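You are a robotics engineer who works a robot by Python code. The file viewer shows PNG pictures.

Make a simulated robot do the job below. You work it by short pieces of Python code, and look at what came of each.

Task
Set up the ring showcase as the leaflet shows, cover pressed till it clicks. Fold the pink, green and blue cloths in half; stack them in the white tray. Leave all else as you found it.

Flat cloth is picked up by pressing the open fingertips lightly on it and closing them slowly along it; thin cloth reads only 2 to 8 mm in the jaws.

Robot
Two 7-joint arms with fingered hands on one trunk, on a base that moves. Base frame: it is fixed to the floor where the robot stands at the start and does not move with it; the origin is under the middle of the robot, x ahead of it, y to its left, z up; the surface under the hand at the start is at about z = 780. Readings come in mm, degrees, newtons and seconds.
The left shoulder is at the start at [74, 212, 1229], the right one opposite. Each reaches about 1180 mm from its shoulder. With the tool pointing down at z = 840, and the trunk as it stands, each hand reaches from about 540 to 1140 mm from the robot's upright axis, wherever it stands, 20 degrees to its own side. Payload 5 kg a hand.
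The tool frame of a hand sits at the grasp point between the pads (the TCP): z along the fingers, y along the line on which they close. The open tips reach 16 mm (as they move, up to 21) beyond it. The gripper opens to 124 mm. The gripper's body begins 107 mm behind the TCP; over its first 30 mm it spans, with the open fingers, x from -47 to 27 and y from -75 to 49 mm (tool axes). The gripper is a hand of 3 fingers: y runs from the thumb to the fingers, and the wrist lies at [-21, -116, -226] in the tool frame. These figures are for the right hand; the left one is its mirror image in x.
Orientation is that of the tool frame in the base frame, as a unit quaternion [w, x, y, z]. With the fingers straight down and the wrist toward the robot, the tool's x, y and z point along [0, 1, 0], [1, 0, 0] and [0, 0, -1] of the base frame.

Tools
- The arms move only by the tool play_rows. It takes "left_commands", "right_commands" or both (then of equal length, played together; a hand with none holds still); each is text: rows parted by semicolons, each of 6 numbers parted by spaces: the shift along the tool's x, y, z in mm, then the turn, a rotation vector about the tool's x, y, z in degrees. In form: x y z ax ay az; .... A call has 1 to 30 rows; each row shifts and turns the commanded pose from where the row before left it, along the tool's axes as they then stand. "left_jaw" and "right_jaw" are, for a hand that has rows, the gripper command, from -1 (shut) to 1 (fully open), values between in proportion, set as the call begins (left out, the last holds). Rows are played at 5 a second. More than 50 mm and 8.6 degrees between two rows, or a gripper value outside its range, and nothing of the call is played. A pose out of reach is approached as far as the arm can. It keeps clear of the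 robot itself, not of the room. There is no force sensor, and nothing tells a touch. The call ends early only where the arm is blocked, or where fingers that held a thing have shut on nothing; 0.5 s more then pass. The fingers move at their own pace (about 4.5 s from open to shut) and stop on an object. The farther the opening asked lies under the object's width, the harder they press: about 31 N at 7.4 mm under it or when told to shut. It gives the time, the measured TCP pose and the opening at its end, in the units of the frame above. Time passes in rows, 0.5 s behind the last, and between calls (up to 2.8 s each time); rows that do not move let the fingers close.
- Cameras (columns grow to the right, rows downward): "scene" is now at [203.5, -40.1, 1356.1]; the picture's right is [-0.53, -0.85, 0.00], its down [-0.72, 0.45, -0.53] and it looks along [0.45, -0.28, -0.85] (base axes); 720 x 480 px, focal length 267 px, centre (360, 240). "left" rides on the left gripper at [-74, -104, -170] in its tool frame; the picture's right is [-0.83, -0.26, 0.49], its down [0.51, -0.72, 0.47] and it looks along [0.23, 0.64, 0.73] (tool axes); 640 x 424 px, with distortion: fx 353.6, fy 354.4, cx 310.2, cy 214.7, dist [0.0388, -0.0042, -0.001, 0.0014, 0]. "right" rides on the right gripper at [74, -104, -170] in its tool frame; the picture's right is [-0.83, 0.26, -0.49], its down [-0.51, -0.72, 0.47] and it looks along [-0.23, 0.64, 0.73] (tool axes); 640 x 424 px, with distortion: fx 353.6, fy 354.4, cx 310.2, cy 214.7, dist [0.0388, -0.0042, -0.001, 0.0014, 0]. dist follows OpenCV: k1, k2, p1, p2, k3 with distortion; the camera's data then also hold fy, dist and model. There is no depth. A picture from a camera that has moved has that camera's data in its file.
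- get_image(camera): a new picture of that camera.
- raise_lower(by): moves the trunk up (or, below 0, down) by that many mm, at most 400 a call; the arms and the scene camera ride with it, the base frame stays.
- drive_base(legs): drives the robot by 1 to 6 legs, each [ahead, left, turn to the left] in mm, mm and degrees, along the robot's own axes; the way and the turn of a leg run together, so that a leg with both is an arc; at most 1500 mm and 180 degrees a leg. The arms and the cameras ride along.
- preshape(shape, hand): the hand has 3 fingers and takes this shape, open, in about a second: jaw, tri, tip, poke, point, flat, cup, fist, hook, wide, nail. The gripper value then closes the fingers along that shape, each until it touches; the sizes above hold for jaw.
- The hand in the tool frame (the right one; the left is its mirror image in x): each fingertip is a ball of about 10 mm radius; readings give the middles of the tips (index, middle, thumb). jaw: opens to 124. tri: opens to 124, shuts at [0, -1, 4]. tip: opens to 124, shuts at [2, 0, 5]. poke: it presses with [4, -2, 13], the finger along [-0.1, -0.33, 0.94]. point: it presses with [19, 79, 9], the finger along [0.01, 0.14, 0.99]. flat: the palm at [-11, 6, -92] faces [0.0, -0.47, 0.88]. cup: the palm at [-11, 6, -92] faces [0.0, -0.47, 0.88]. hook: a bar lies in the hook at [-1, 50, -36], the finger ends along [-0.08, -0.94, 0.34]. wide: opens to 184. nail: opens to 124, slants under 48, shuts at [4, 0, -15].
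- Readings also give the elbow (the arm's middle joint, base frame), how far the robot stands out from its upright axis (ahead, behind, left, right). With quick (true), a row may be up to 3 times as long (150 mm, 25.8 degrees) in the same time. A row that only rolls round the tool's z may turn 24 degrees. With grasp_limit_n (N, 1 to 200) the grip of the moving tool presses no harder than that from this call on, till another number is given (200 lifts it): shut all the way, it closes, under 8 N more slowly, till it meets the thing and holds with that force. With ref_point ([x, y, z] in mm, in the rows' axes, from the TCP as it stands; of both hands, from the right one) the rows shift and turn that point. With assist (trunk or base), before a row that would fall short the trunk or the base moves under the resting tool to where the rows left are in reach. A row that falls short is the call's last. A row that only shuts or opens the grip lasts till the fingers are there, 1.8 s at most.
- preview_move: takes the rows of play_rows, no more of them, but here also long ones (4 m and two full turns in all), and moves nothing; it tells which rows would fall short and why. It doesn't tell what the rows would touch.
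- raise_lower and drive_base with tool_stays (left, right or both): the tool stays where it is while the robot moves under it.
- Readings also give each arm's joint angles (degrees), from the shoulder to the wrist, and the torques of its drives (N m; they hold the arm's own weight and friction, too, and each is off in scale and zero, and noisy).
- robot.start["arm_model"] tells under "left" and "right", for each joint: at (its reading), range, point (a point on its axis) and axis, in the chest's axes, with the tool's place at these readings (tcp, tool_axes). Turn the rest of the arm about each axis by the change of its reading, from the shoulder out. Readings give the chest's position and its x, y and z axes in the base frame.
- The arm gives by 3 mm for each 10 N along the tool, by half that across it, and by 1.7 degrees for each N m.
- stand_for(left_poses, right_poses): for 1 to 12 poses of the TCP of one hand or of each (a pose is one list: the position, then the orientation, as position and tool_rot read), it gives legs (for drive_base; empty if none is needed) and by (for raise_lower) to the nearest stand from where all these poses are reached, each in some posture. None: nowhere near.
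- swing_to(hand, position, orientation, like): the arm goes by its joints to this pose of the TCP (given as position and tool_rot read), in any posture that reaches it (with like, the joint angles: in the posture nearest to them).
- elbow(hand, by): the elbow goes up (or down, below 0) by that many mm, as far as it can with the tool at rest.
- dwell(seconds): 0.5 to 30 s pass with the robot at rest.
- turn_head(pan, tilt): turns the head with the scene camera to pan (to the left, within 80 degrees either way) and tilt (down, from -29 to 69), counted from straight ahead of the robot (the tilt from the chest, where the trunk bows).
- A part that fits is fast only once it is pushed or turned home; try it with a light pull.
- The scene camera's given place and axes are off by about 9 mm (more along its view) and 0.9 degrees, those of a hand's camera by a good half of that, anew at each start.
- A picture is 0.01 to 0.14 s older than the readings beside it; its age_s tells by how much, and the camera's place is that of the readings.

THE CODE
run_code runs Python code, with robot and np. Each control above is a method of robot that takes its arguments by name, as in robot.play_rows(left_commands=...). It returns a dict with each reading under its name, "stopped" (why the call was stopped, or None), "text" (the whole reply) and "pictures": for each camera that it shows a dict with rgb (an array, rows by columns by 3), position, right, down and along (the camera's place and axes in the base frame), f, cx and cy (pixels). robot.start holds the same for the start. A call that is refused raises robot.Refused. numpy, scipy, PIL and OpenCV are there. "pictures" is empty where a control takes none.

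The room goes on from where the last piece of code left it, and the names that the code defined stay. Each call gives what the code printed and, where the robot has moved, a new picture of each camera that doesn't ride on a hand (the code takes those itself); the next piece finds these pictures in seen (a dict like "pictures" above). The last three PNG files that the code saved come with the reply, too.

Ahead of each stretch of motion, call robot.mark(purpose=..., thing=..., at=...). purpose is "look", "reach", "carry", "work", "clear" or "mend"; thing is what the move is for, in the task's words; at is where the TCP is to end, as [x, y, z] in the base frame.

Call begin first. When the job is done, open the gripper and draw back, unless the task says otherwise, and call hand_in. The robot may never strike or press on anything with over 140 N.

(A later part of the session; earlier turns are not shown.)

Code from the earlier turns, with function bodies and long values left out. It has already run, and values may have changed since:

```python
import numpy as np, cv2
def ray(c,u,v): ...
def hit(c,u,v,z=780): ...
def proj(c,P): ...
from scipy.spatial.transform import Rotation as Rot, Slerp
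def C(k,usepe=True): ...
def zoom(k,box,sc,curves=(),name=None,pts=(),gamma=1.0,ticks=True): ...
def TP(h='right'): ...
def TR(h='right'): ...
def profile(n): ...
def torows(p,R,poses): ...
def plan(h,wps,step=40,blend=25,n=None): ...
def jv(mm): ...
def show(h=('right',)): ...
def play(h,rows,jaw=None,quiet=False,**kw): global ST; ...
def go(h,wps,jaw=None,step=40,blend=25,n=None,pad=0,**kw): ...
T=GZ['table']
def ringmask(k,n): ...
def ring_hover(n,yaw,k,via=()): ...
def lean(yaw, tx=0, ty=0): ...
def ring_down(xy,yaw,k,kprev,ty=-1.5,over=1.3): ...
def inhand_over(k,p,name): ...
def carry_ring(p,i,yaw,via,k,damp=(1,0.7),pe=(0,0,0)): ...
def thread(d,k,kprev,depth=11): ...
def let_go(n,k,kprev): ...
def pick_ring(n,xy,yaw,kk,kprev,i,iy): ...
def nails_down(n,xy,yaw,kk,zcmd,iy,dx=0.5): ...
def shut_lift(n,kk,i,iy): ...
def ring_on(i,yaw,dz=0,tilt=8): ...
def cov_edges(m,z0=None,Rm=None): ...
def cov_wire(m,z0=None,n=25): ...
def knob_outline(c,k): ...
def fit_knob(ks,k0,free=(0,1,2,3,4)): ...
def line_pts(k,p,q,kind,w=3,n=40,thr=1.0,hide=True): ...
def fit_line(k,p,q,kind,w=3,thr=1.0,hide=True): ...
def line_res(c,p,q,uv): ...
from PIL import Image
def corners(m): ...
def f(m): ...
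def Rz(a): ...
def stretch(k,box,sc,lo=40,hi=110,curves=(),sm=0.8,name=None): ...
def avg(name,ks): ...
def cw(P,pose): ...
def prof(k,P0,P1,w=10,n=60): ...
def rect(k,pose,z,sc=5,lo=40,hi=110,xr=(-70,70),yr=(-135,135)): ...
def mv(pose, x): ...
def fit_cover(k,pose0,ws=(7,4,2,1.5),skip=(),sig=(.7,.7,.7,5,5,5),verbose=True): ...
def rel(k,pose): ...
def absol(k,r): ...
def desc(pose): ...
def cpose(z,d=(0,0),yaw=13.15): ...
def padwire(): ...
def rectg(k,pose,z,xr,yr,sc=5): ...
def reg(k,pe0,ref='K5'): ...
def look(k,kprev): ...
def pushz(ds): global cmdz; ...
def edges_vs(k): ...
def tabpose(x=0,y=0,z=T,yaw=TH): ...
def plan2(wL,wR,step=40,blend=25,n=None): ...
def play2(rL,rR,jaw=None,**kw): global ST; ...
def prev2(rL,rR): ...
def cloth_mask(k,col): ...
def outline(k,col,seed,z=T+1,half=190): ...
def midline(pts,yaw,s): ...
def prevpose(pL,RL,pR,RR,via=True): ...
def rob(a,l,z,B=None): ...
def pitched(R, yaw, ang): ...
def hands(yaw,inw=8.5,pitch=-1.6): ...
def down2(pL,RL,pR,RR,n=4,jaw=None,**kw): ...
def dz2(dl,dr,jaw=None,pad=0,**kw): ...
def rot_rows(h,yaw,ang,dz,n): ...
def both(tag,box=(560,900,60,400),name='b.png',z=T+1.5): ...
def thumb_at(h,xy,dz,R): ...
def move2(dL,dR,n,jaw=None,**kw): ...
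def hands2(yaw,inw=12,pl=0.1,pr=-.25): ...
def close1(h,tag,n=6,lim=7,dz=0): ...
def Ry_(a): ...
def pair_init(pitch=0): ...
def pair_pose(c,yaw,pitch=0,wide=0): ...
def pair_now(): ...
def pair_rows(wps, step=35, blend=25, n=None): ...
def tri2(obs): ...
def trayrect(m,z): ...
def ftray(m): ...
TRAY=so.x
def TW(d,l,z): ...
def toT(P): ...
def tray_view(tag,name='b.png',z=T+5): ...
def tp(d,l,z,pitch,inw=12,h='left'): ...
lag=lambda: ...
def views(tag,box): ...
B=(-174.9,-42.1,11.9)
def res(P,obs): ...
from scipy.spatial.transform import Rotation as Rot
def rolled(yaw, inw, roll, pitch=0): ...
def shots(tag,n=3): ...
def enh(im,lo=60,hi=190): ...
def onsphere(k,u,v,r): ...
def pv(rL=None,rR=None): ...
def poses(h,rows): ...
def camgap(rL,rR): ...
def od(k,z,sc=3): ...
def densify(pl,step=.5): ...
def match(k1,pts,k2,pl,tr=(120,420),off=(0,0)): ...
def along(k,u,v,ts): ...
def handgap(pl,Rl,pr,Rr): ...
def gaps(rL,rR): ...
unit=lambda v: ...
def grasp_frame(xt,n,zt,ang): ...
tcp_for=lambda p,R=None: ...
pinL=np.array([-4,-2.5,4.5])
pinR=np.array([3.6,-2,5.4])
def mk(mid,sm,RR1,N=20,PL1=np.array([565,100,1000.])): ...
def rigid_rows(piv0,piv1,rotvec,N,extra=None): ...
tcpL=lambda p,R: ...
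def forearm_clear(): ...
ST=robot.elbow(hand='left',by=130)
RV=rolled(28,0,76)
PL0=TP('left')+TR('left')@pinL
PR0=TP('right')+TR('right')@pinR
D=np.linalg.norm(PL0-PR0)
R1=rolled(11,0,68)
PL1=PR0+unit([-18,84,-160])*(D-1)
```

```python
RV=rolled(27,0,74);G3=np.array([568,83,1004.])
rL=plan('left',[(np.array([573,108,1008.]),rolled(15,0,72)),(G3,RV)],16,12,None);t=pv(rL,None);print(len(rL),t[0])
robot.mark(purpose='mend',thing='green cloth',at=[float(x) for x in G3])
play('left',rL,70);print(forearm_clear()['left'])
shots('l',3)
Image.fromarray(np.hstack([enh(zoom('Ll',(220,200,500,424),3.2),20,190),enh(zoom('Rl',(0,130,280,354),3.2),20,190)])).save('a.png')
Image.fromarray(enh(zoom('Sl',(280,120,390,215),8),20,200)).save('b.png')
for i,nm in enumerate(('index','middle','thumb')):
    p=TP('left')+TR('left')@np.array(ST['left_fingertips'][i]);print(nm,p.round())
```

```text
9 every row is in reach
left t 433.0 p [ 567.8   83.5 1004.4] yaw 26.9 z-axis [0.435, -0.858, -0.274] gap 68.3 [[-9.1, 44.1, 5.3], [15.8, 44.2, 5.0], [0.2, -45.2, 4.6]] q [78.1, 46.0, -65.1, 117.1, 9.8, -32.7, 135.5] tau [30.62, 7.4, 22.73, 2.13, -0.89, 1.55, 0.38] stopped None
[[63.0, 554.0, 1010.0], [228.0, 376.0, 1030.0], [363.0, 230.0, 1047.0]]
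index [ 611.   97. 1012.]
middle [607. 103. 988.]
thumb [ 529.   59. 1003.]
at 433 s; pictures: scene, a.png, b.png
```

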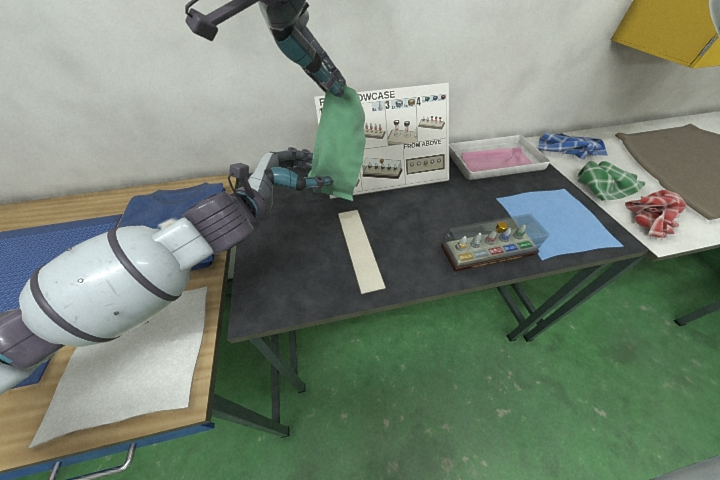

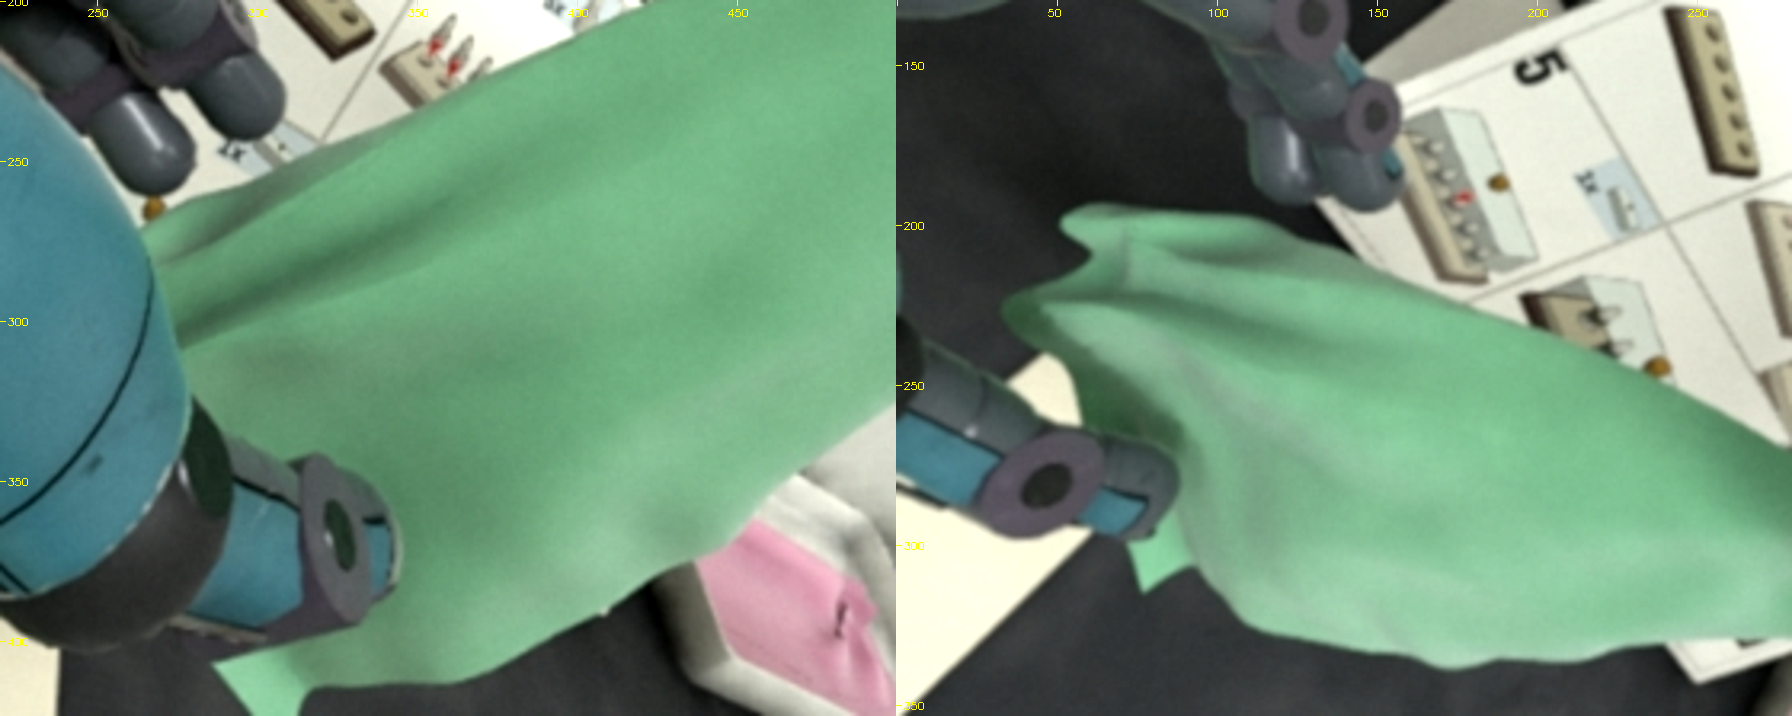

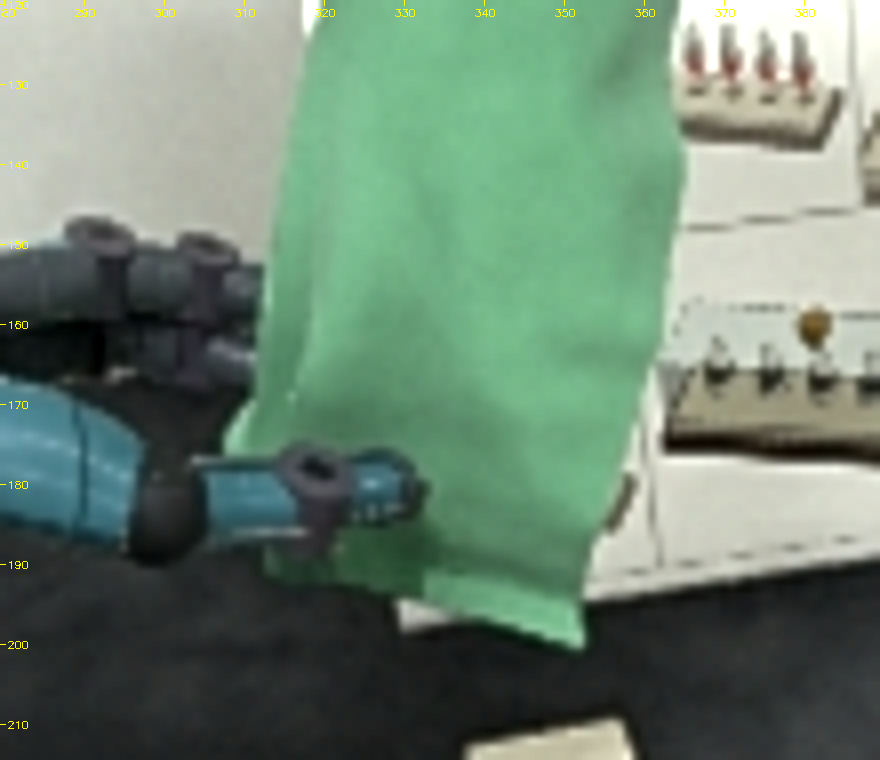

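```python
play('left',[np.zeros(6)]*12,0,grasp_limit_n=200)
shots('m',2)
Image.fromarray(np.hstack([enh(zoom('Lm',(220,200,500,424),3.2),20,190),enh(zoom('Rm',(0,130,280,354),3.2),20,190)])).save('a.png')
Image.fromarray(enh(zoom('Sm',(280,120,390,215),8),20,200)).save('b.png')
```

```text
left t 438.4 p [ 567.8   83.7 1004.2] yaw 26.9 z-axis [0.435, -0.858, -0.274] gap 0.0 [[-10.5, 5.0, 6.0], [15.3, 3.8, 4.1], [0.8, -8.5, 4.1]] q [78.1, 46.0, -65.1, 117.0, 9.8, -32.6, 135.5] tau [29.49, 7.88, 21.44, 4.32, -1.08, 1.37, 0.54] stopped None
at 438 s; pictures: scene, a.png, b.png
```

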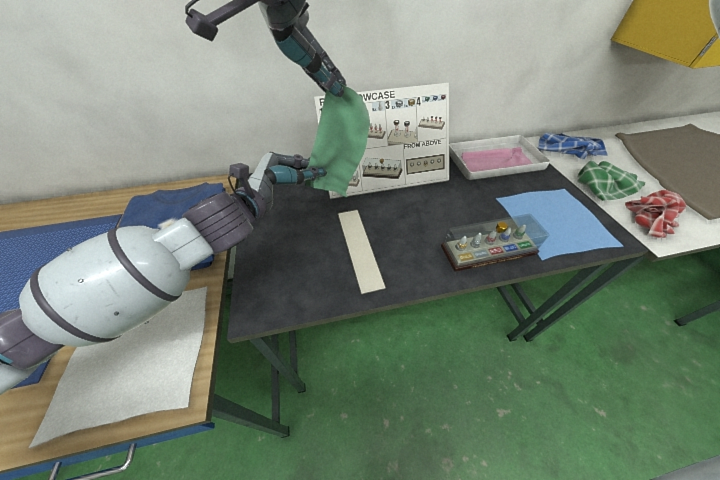

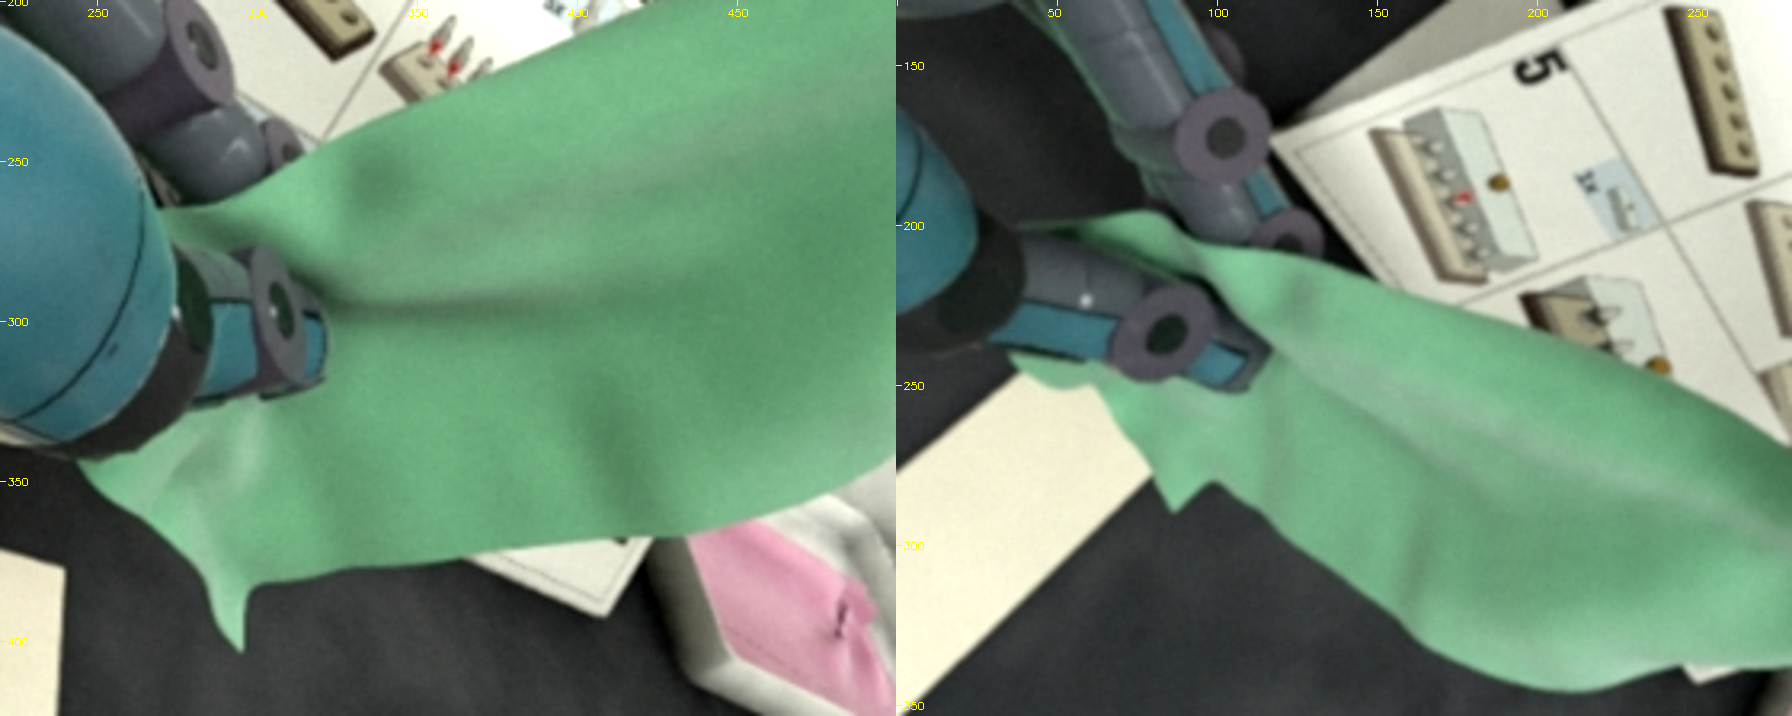

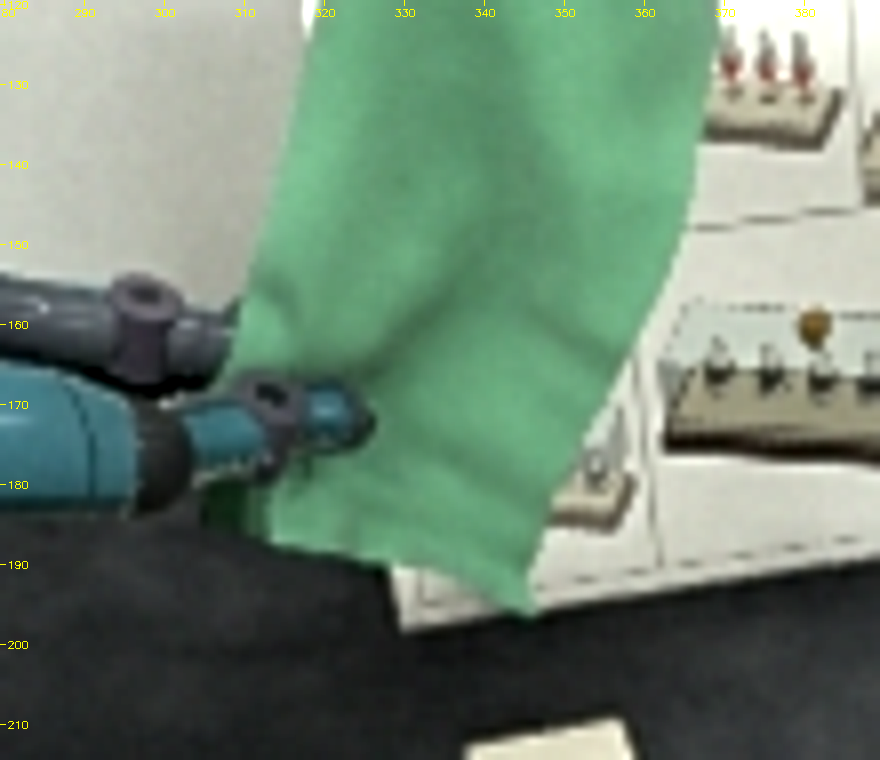

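```python
PL0=TP('left')+TR('left')@pinL;PR0=TP('right')+TR('right')@pinR;D0=np.linalg.norm(PL0-PR0);print(D0)
d0=(PL0-PR0)/D0;th=np.radians(11);d1=Rz(10.2)@np.array([0,np.cos(th),-np.sin(th)]);PR1=rob(815,-80,985,B)
RL1=rolled(10.2,-7,10);RR1=rolled(10.2,8,-27)
sL=Slerp([0,1],Rot.from_matrix([TR('left'),RL1]));sR=Slerp([0,1],Rot.from_matrix([TR('right'),RR1]))
axd=unit(np.cross(d0,d1));ang=np.arccos(d0@d1);ps=[]
for s in profile(18):
    s=min(s,1);Rl,Rr=sL(s).as_matrix(),sR(s).as_matrix();pr=PR0+(PR1-PR0)*s;pl=pr+Rot.from_rotvec(axd*ang*s).apply(d0)*(D0+3*s)
    ps.append(((pl-Rl@pinL,Rl),(pr-Rr@pinR,Rr)))
rL=torows(TP('left'),TR('left'),[p[0] for p in ps]);rR=torows(TP('right'),TR('right'),[p[1] for p in ps])
t=pv(rL,rR);print(t[0],min(gaps(rL,rR)),min(p[0][0][2] for p in ps));assert t[0].startswith('every') and min(gaps(rL,rR))>25
robot.mark(purpose='carry',thing='green cloth',at=[float(x) for x in ps[-1][1][0]])
play2(rL+[np.zeros(6)],rR+[np.zeros(6)]);print(forearm_clear())
shots('n',3)
Image.fromarray(np.hstack([zoom('Ln',(0,0,640,424),1.4),zoom('Rn',(0,0,640,424),1.4)])).save('a.png')
Image.fromarray(enh(zoom('Sn',(270,130,420,240),8),20,200)).save('b.png')
```

```text
169.754926288334
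every row is in reach 115 955.1481762721343
left t 442.7 p [610.8 219.4 956.2] yaw 3.6 z-axis [0.039, -0.168, -0.985] gap 0.0 [[-10.5, 5.0, 6.0], [15.3, 3.8, 4.1], [0.8, -8.5, 4.1]] q [124.4, 43.1, -105.2, 101.3, 62.2, -49.0, 66.1] tau [38.46, -0.82, 22.45, -6.18, -0.99, 1.0, 0.5] stopped None
right t 442.7 p [642.   43.9 988.2] yaw 17.5 z-axis [-0.082, 0.448, -0.89] gap 0.0 [[7.2, 6.4, 6.8], [-14.9, 2.7, 4.2], [-1.3, -7.8, 4.4]] q [112.1, 49.6, -88.6, 103.2, 65.0, -43.6, 65.7] tau [39.34, 1.72, 23.39, 1.08, -0.86, 1.2, 0.3] stopped None
{'left': [[155.0, 553.0, 1259.0], [337.0, 398.0, 1211.0], [485.0, 271.0, 1172.0]], 'right': [[343.0, -497.0, 1193.0], [460.0, -284.0, 1182.0], [556.0, -110.0, 1173.0]]}
at 443 s; pictures: scene, a.png, b.png
```

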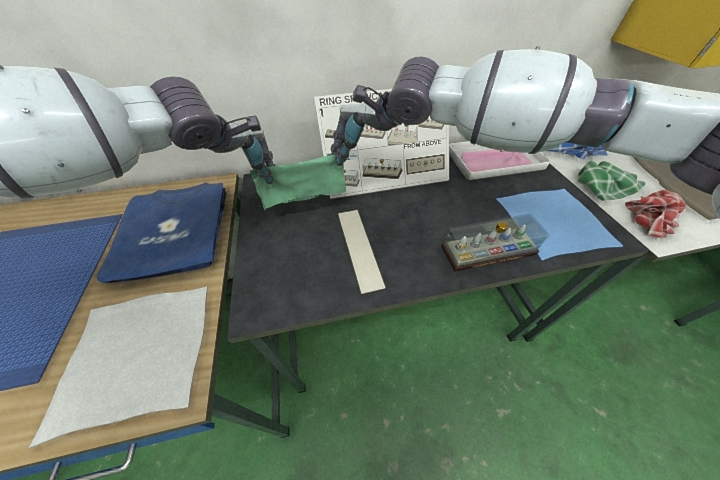

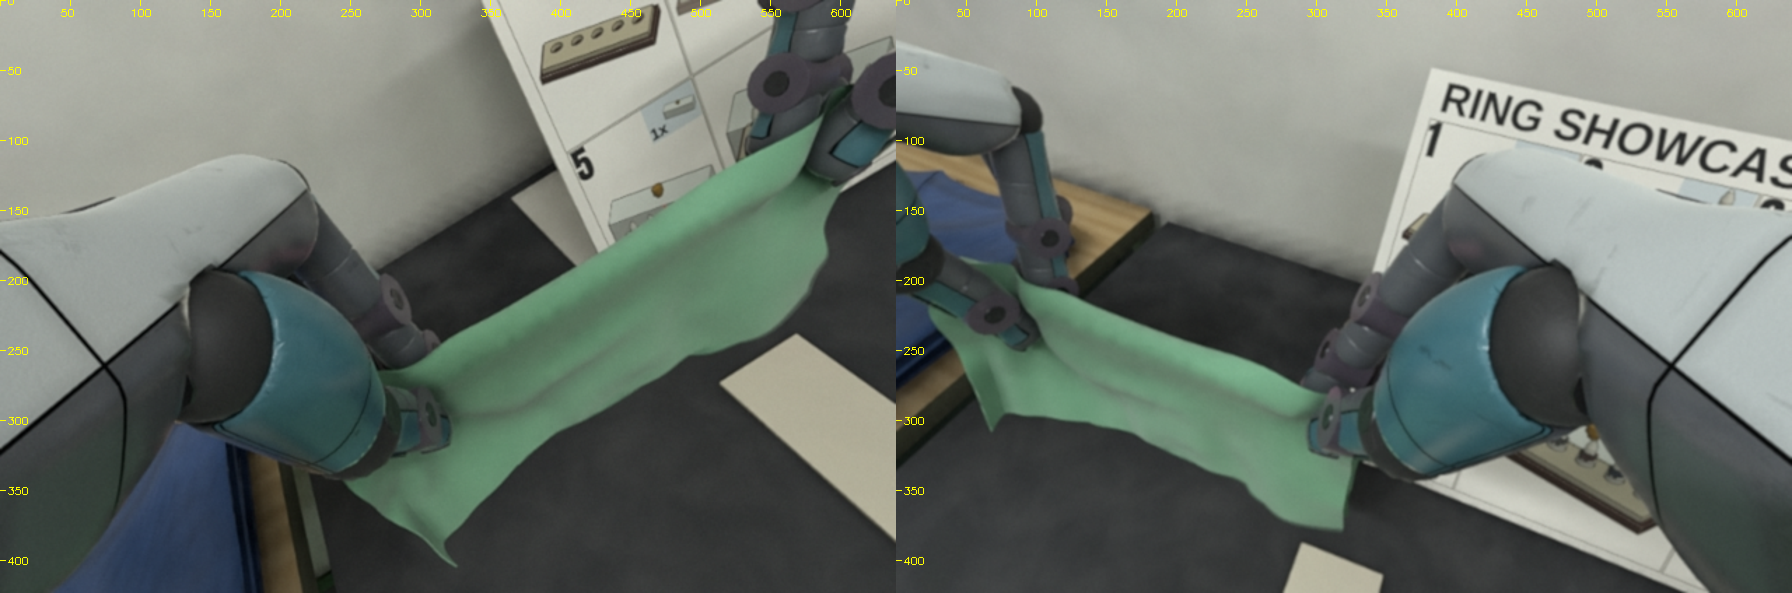

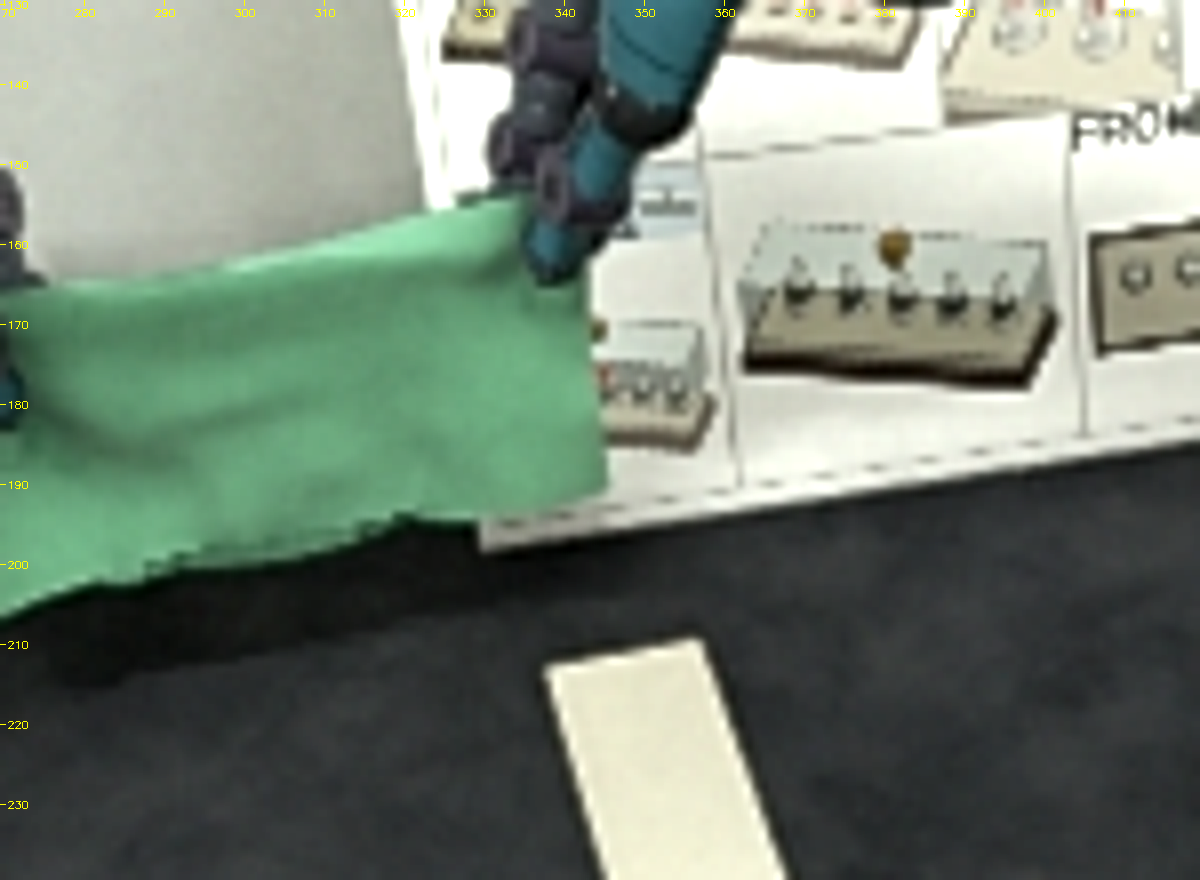

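```python
def toRob(P,B):
    h=np.radians(B[2]);q=np.array(P[:2])-B[:2];return np.array([q[0]*np.cos(h)+q[1]*np.sin(h),-q[0]*np.sin(h)+q[1]*np.cos(h),P[2]])
PL0=TP('left')+TR('left')@pinL;PR0=TP('right')+TR('right')@pinR;print('pinches',toRob(PL0,B).round(),toRob(PR0,B).round())
for n_,o in {'NL':[('Ln',326,404),('Rn',69,308)],'NR':[('Rn',319,377),('Sn',345,190)]}.items():
    P=tri2(o);print(n_,toRob(P,B).round(),res(P,o))
c=C('Sn');nw=Rz(10.2)@np.array([1.,0,0]);w0=TW(218,0,0)
for uv in [(612,40),(690,67)]:
    d=ray(c,*uv);p=np.array(c['position']);P=p+d*((w0-p)@nw/(d@nw));print('cabinet on wall',uv,toT(P).round())
```

```text
pinches [820.  90. 952.] [815. -79. 985.]
NL [785. 124. 876.] [[-0.6, -1.2], [-0.6, 0.9]]
NR [811. -97. 882.] [[0.0, 0.0], [-0.0, -0.0]]
cabinet on wall (612, 40) [ 218. -367. 1100.]
cabinet on wall (690, 67) [ 218. -796.  990.]
at 443 s; pictures: none, as the robot has not moved
```

```python
print('cabinet front corner',toT(hit(C('Sn'),690,67,1100)).round())
Image.fromarray(zoom('Sn',(590,0,720,90),7)).save('c.png')
robot.mark(purpose='carry',thing='green cloth',at=[float(x) for x in rob(818,-635,970,B)])
ST=robot.drive_base(legs=[[3,-640,0]]);show(('left','right'));B=tuple(ST['robot x, y, heading']);print(B,ST['stopped'],forearm_clear())
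shots('o',3)
Image.fromarray(np.hstack([zoom('Lo',(0,0,640,424),1.4),zoom('Ro',(0,0,640,424),1.4)])).save('a.png')
Image.fromarray(zoom('So',(200,0,720,300),2.8)).save('b.png')
```

```text
cabinet front corner [ -43. -375. 1100.]
left t 449.2 p [ 747.3 -401.7  956.3] yaw 3.8 z-axis [0.038, -0.166, -0.985] gap 0.0 [[-10.5, 5.0, 6.0], [15.3, 3.8, 4.1], [0.8, -8.5, 4.1]] q [124.4, 43.1, -105.2, 101.3, 62.1, -49.0, 66.2] tau [39.18, -1.04, 23.28, -7.88, -0.69, 0.92, 0.41] stopped None
right t 449.2 p [ 779.5 -577.9  987.9] yaw 17.7 z-axis [-0.084, 0.446, -0.891] gap 0.0 [[7.2, 6.4, 6.8], [-15.2, 2.8, 4.6], [-1.3, -7.8, 4.4]] q [112.0, 49.6, -88.7, 103.1, 65.0, -43.6, 65.7] tau [39.55, 1.11, 23.57, 1.07, -0.82, 1.2, 0.25] stopped None
(-37.0, -663.2, 12.1) None {'left': [[291.0, -69.0, 1259.0], [473.0, -224.0, 1211.0], [622.0, -351.0, 1172.0]], 'right': [[480.0, -1118.0, 1193.0], [598.0, -905.0, 1182.0], [694.0, -732.0, 1173.0]]}
at 450 s; pictures: scene, c.png, a.png, b.png
```

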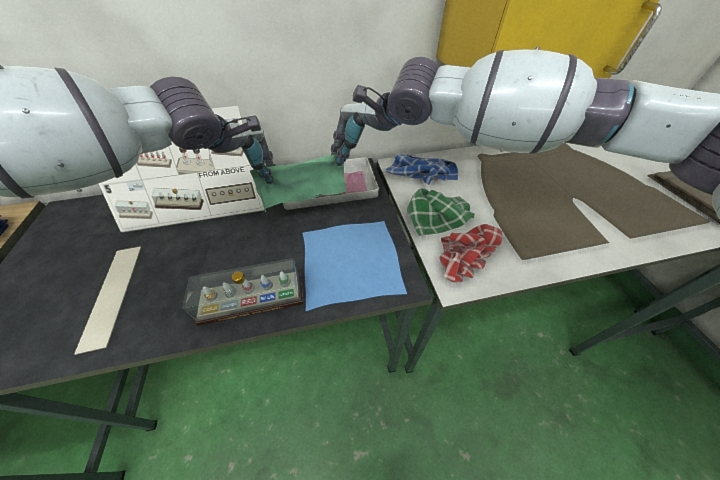

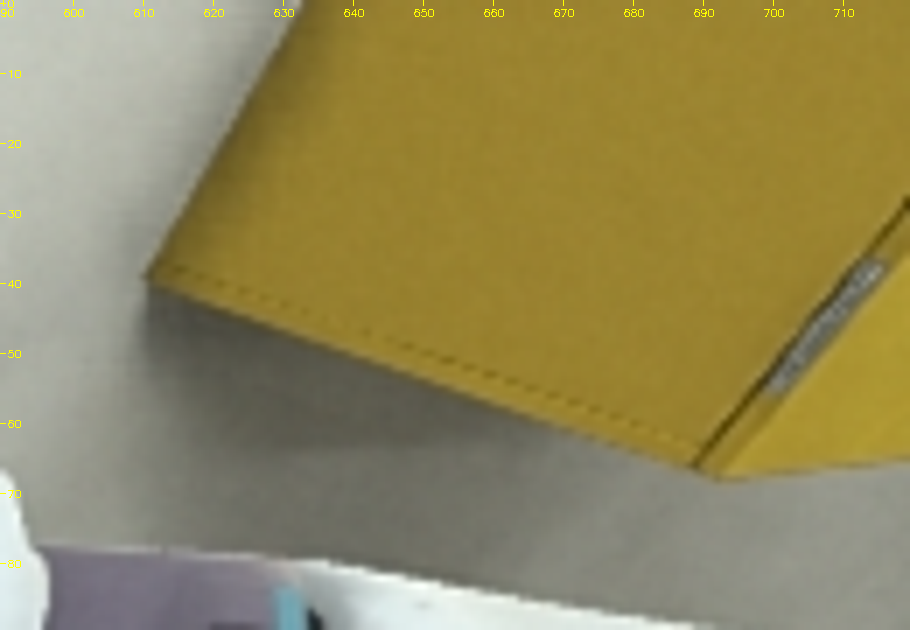

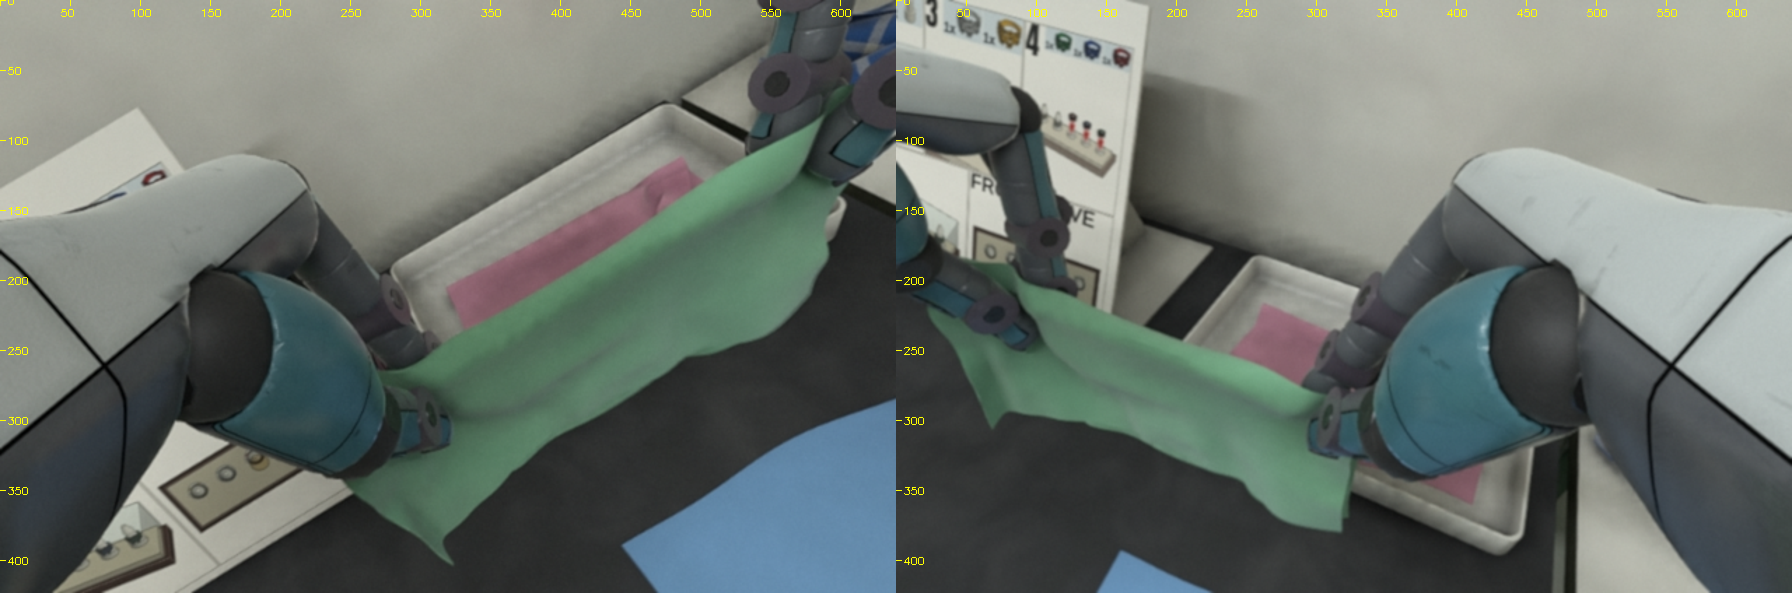

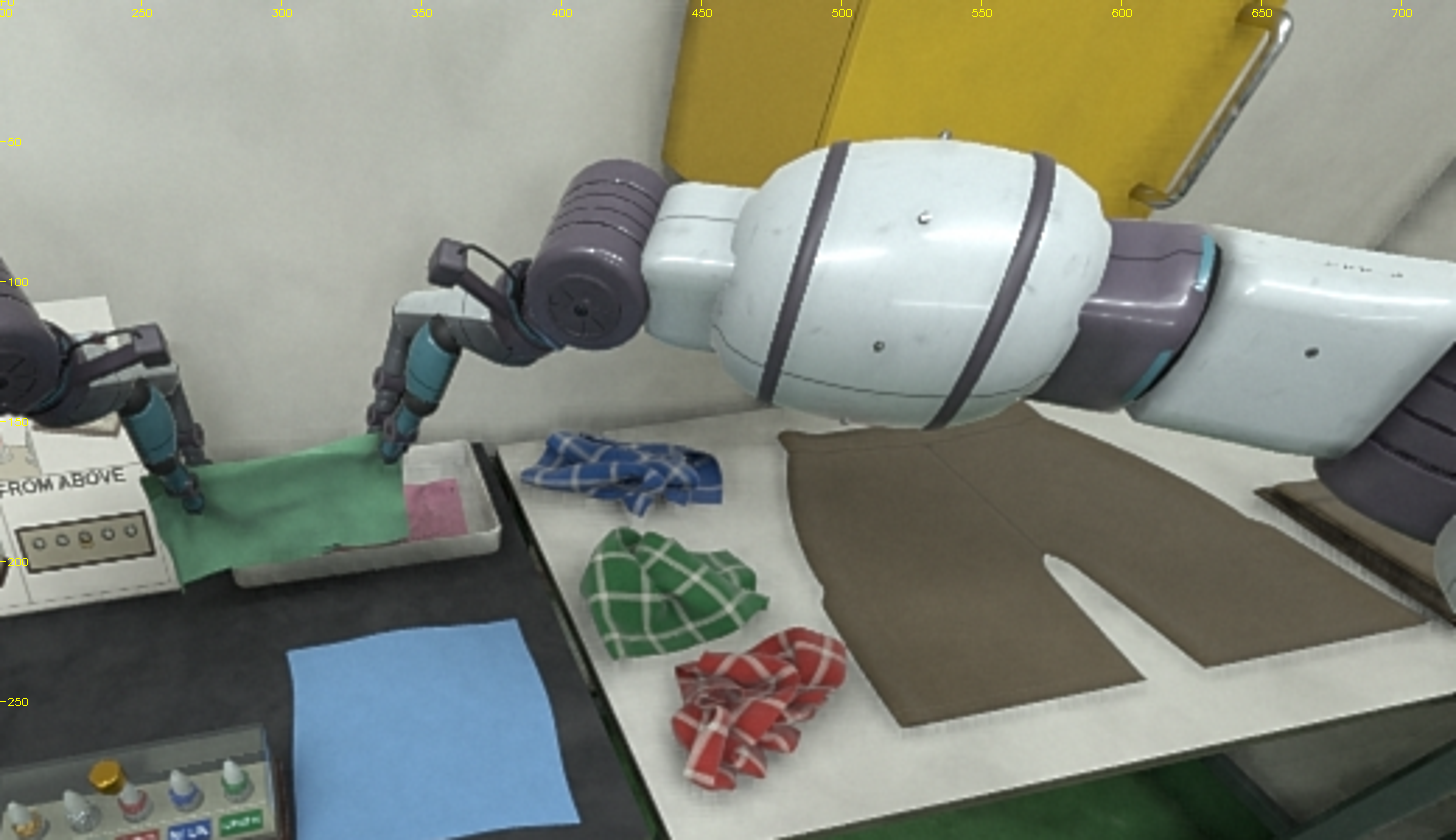

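```python
o=[('Sn',610.5,39),('So',437,57)];P=tri2(o);print('wall corner',toT(P).round(),res(P,o));zc=P[2]
Pf=hit(C('Sn'),692,68,zc);print('front corner',toT(Pf).round(),[proj(C('So'),Pf+[0,0,dz])[0].round() for dz in (0,50,100,150)])
# tray rim check
rim=[TW(d,l,T+34) for d,l in [(-3,l) for l in np.linspace(-154,154,30)]+[(185,l) for l in np.linspace(-154,154,30)]+[(d,154) for d in np.linspace(-3,185,20)]+[(d,-154) for d in np.linspace(-3,185,20)]]
Image.fromarray(np.hstack([zoom('Lo',(260,50,640,260),2.4,curves=[np.array(rim)]),zoom('Ro',(180,170,480,380),2.4,curves=[np.array(rim)])])).save('a.png')
Image.fromarray(zoom('So',(260,140,400,220),8,curves=[np.array(rim)])).save('b.png')
for k,u,v in (('Lo',319,205),('Ro',261,216),('Lo',488,111),('Ro',413,359)): print(k,toT(hit(C(k),u,v,T+5)).round())
print([toT(np.array(p)).round().tolist() for p in forearm_clear()['right']])
```

```text
wall corner [ 245. -390. 1094.] [[-0.2, 0.5], [0.0, -0.5]]
front corner [ -37. -395. 1094.] [array([482.,  94.]), array([489.,  70.]), array([498.,  44.]), array([507.,  14.])]
Lo [143. 112. 784.]
Ro [145. 128. 784.]
Lo [ 136. -138.  784.]
Ro [  27. -124.  784.]
[[-454.0, -508.0, 1193.0], [-301.0, -319.0, 1182.0], [-175.0, -166.0, 1173.0]]
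at 450 s; pictures: a.png, b.png
```

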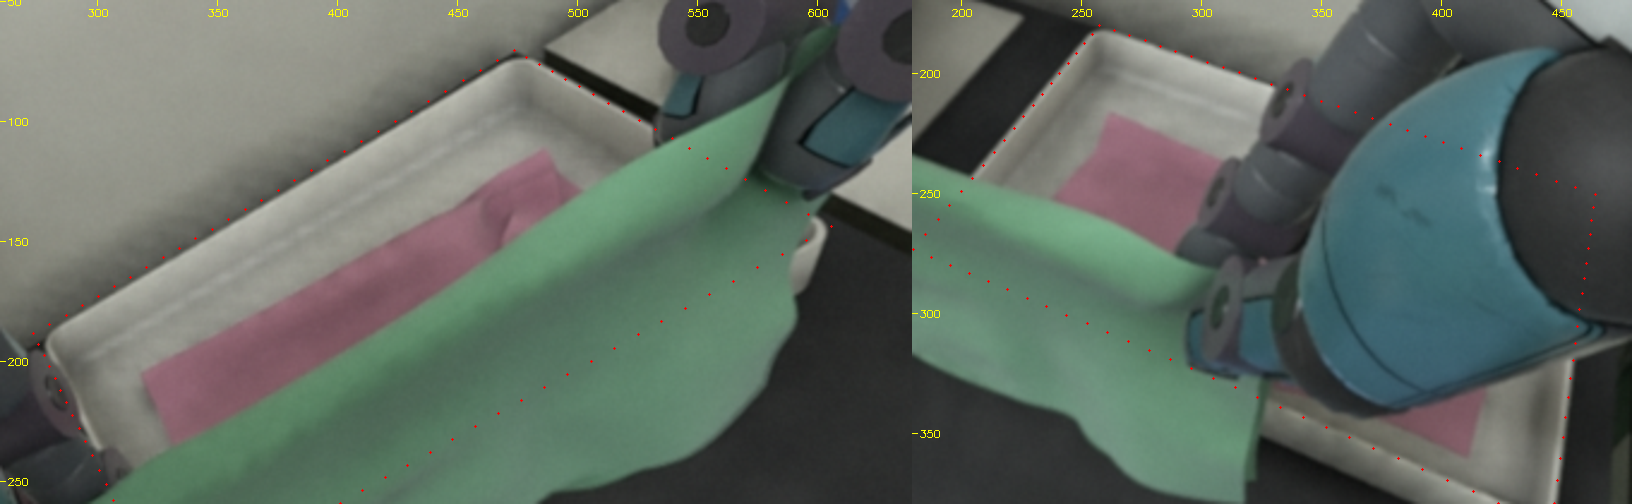

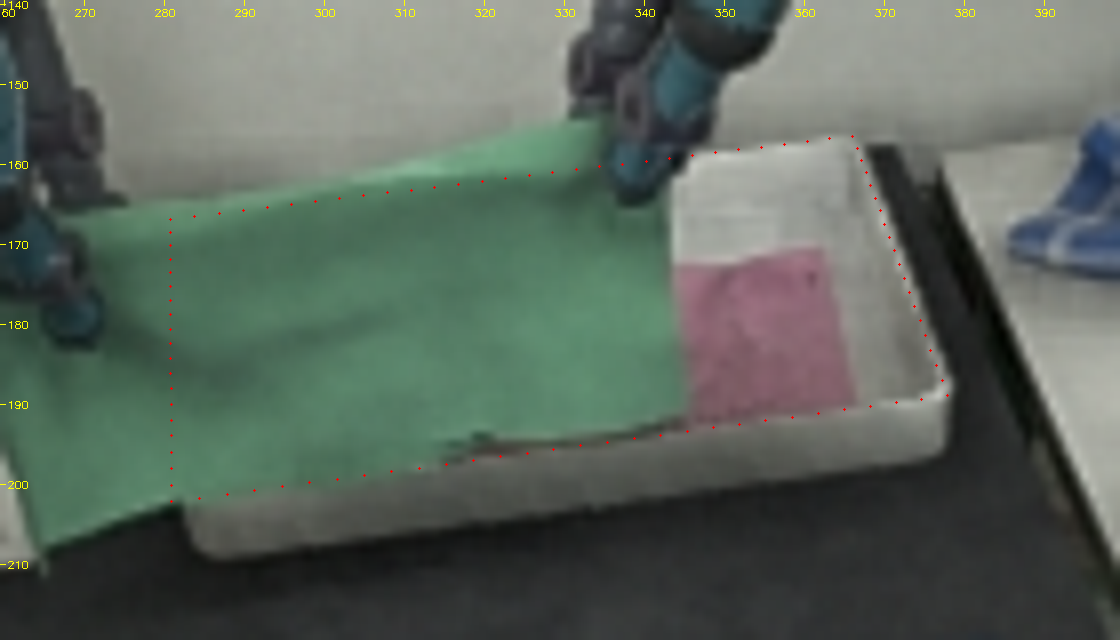

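```python
ty=TRAY[2]
def lay_pose(d,z,phi,tiltR,pitch,lR=-100,dl=27,sp=169.5,tiltL=8):
    e=np.array([np.sin(np.radians(phi)),np.cos(np.radians(phi))])
    pr=TW(d,lR,z);pl=TW(d-dl*e[0],lR+sp,z-dl*e[1]);yw=np.degrees(np.arctan2(dl*e[0],sp))
    Rl=rolled(ty+yw*.5,-7,tiltL,pitch);Rr=rolled(ty+yw*.5,6,tiltR,pitch)
    return (pl-Rl@pinL,Rl),(pr-Rr@pinR,Rr)
def multi(ws,step,blend):
    # two-hand path through matched waypoints
    P=[((TP('left'),TR('left')),(TP('right'),TR('right')))]+list(ws)
    seg=[max(np.linalg.norm(P[i+1][1][0]-P[i][1][0]),np.linalg.norm(P[i+1][0][0]-P[i][0][0]),1e-3) for i in range(len(P)-1)];S=np.r_[0,np.cumsum(seg)]
    X=np.array([np.r_[p[0][0],p[1][0]] for p in P]);sl=[Slerp(S,Rot.from_matrix([p[j][1] for p in P])) for j in (0,1)]
    lin=lambda s:np.array([np.interp(s,S,X[:,j]) for j in range(6)])
    def at(s):
        x=lin(s)
        for i in range(1,len(S)-1):
            b=min(blend,seg[i-1]/2,seg[i]/2)
            if abs(s-S[i])<b: t=(s-S[i]+b)/(2*b);x=(1-t)**2*lin(S[i]-b)+2*t*(1-t)*X[i]+t*t*lin(S[i]+b)
        s=np.clip(s,0,S[-1]);return (x[:3],sl[0](s).as_matrix()),(x[3:],sl[1](s).as_matrix())
    n=1
    while np.diff(np.r_[0,profile(n)]).max()*S[-1]>step: n+=1
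    ps=[at(s*S[-1]) for s in profile(n)]
    return torows(TP('left'),TR('left'),[p[0] for p in ps]),torows(TP('right'),TR('right'),[p[1] for p in ps])
print(toT(TP('left')+TR('left')@pinL).round(),toT(TP('right')+TR('right')@pinR).round(),rolled(0,0,0,5)[:,2].round(2))
ws=[lay_pose(-52,898,0,-25,0),lay_pose(-5,864,35,-24,2),lay_pose(70,847,65,-22,4),lay_pose(106,836,66,-21,5)]
rL,rR=multi(ws,20,30);t=pv(rL,rR);print(len(rL),t[0],min(gaps(rL,rR)));assert t[0].startswith('every')
robot.mark(purpose='carry',thing='green cloth',at=[float(x) for x in ws[-1][1][0]])
play2(rL,rR);print([toT(np.array(p)).round().tolist() for p in forearm_clear()['right']])
tray_view('p')
```

```text
[-67. 145. 952.] [-66. -24. 985.] [-0.1  0.  -1. ]
17 every row is in reach 100
left t 454.6 p [ 906.9 -450.2  829. ] yaw 6.7 z-axis [-0.053, -0.147, -0.988] gap 0.0 [[-10.5, 5.0, 6.0], [15.3, 3.8, 4.1], [0.8, -8.5, 4.1]] q [112.8, 18.8, -103.9, 61.1, 73.3, -44.5, 50.5] tau [48.26, -0.44, 20.2, -7.15, -0.5, 1.14, 0.67] stopped None
right t 454.6 p [ 962.2 -620.8  839.8] yaw 21.5 z-axis [-0.17, 0.322, -0.931] gap 0.0 [[7.2, 6.4, 6.8], [-15.2, 2.8, 4.6], [-1.3, -7.8, 4.4]] q [104.1, 31.9, -86.8, 56.1, 93.7, -41.4, 17.0] tau [49.46, 3.51, 17.41, 1.31, -0.28, 1.33, 0.16] stopped None
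[[-381.0, -387.0, 1128.0], [-158.0, -297.0, 1084.0], [23.0, -224.0, 1048.0]]
at 455 s; pictures: scene, b.png, a.png
```

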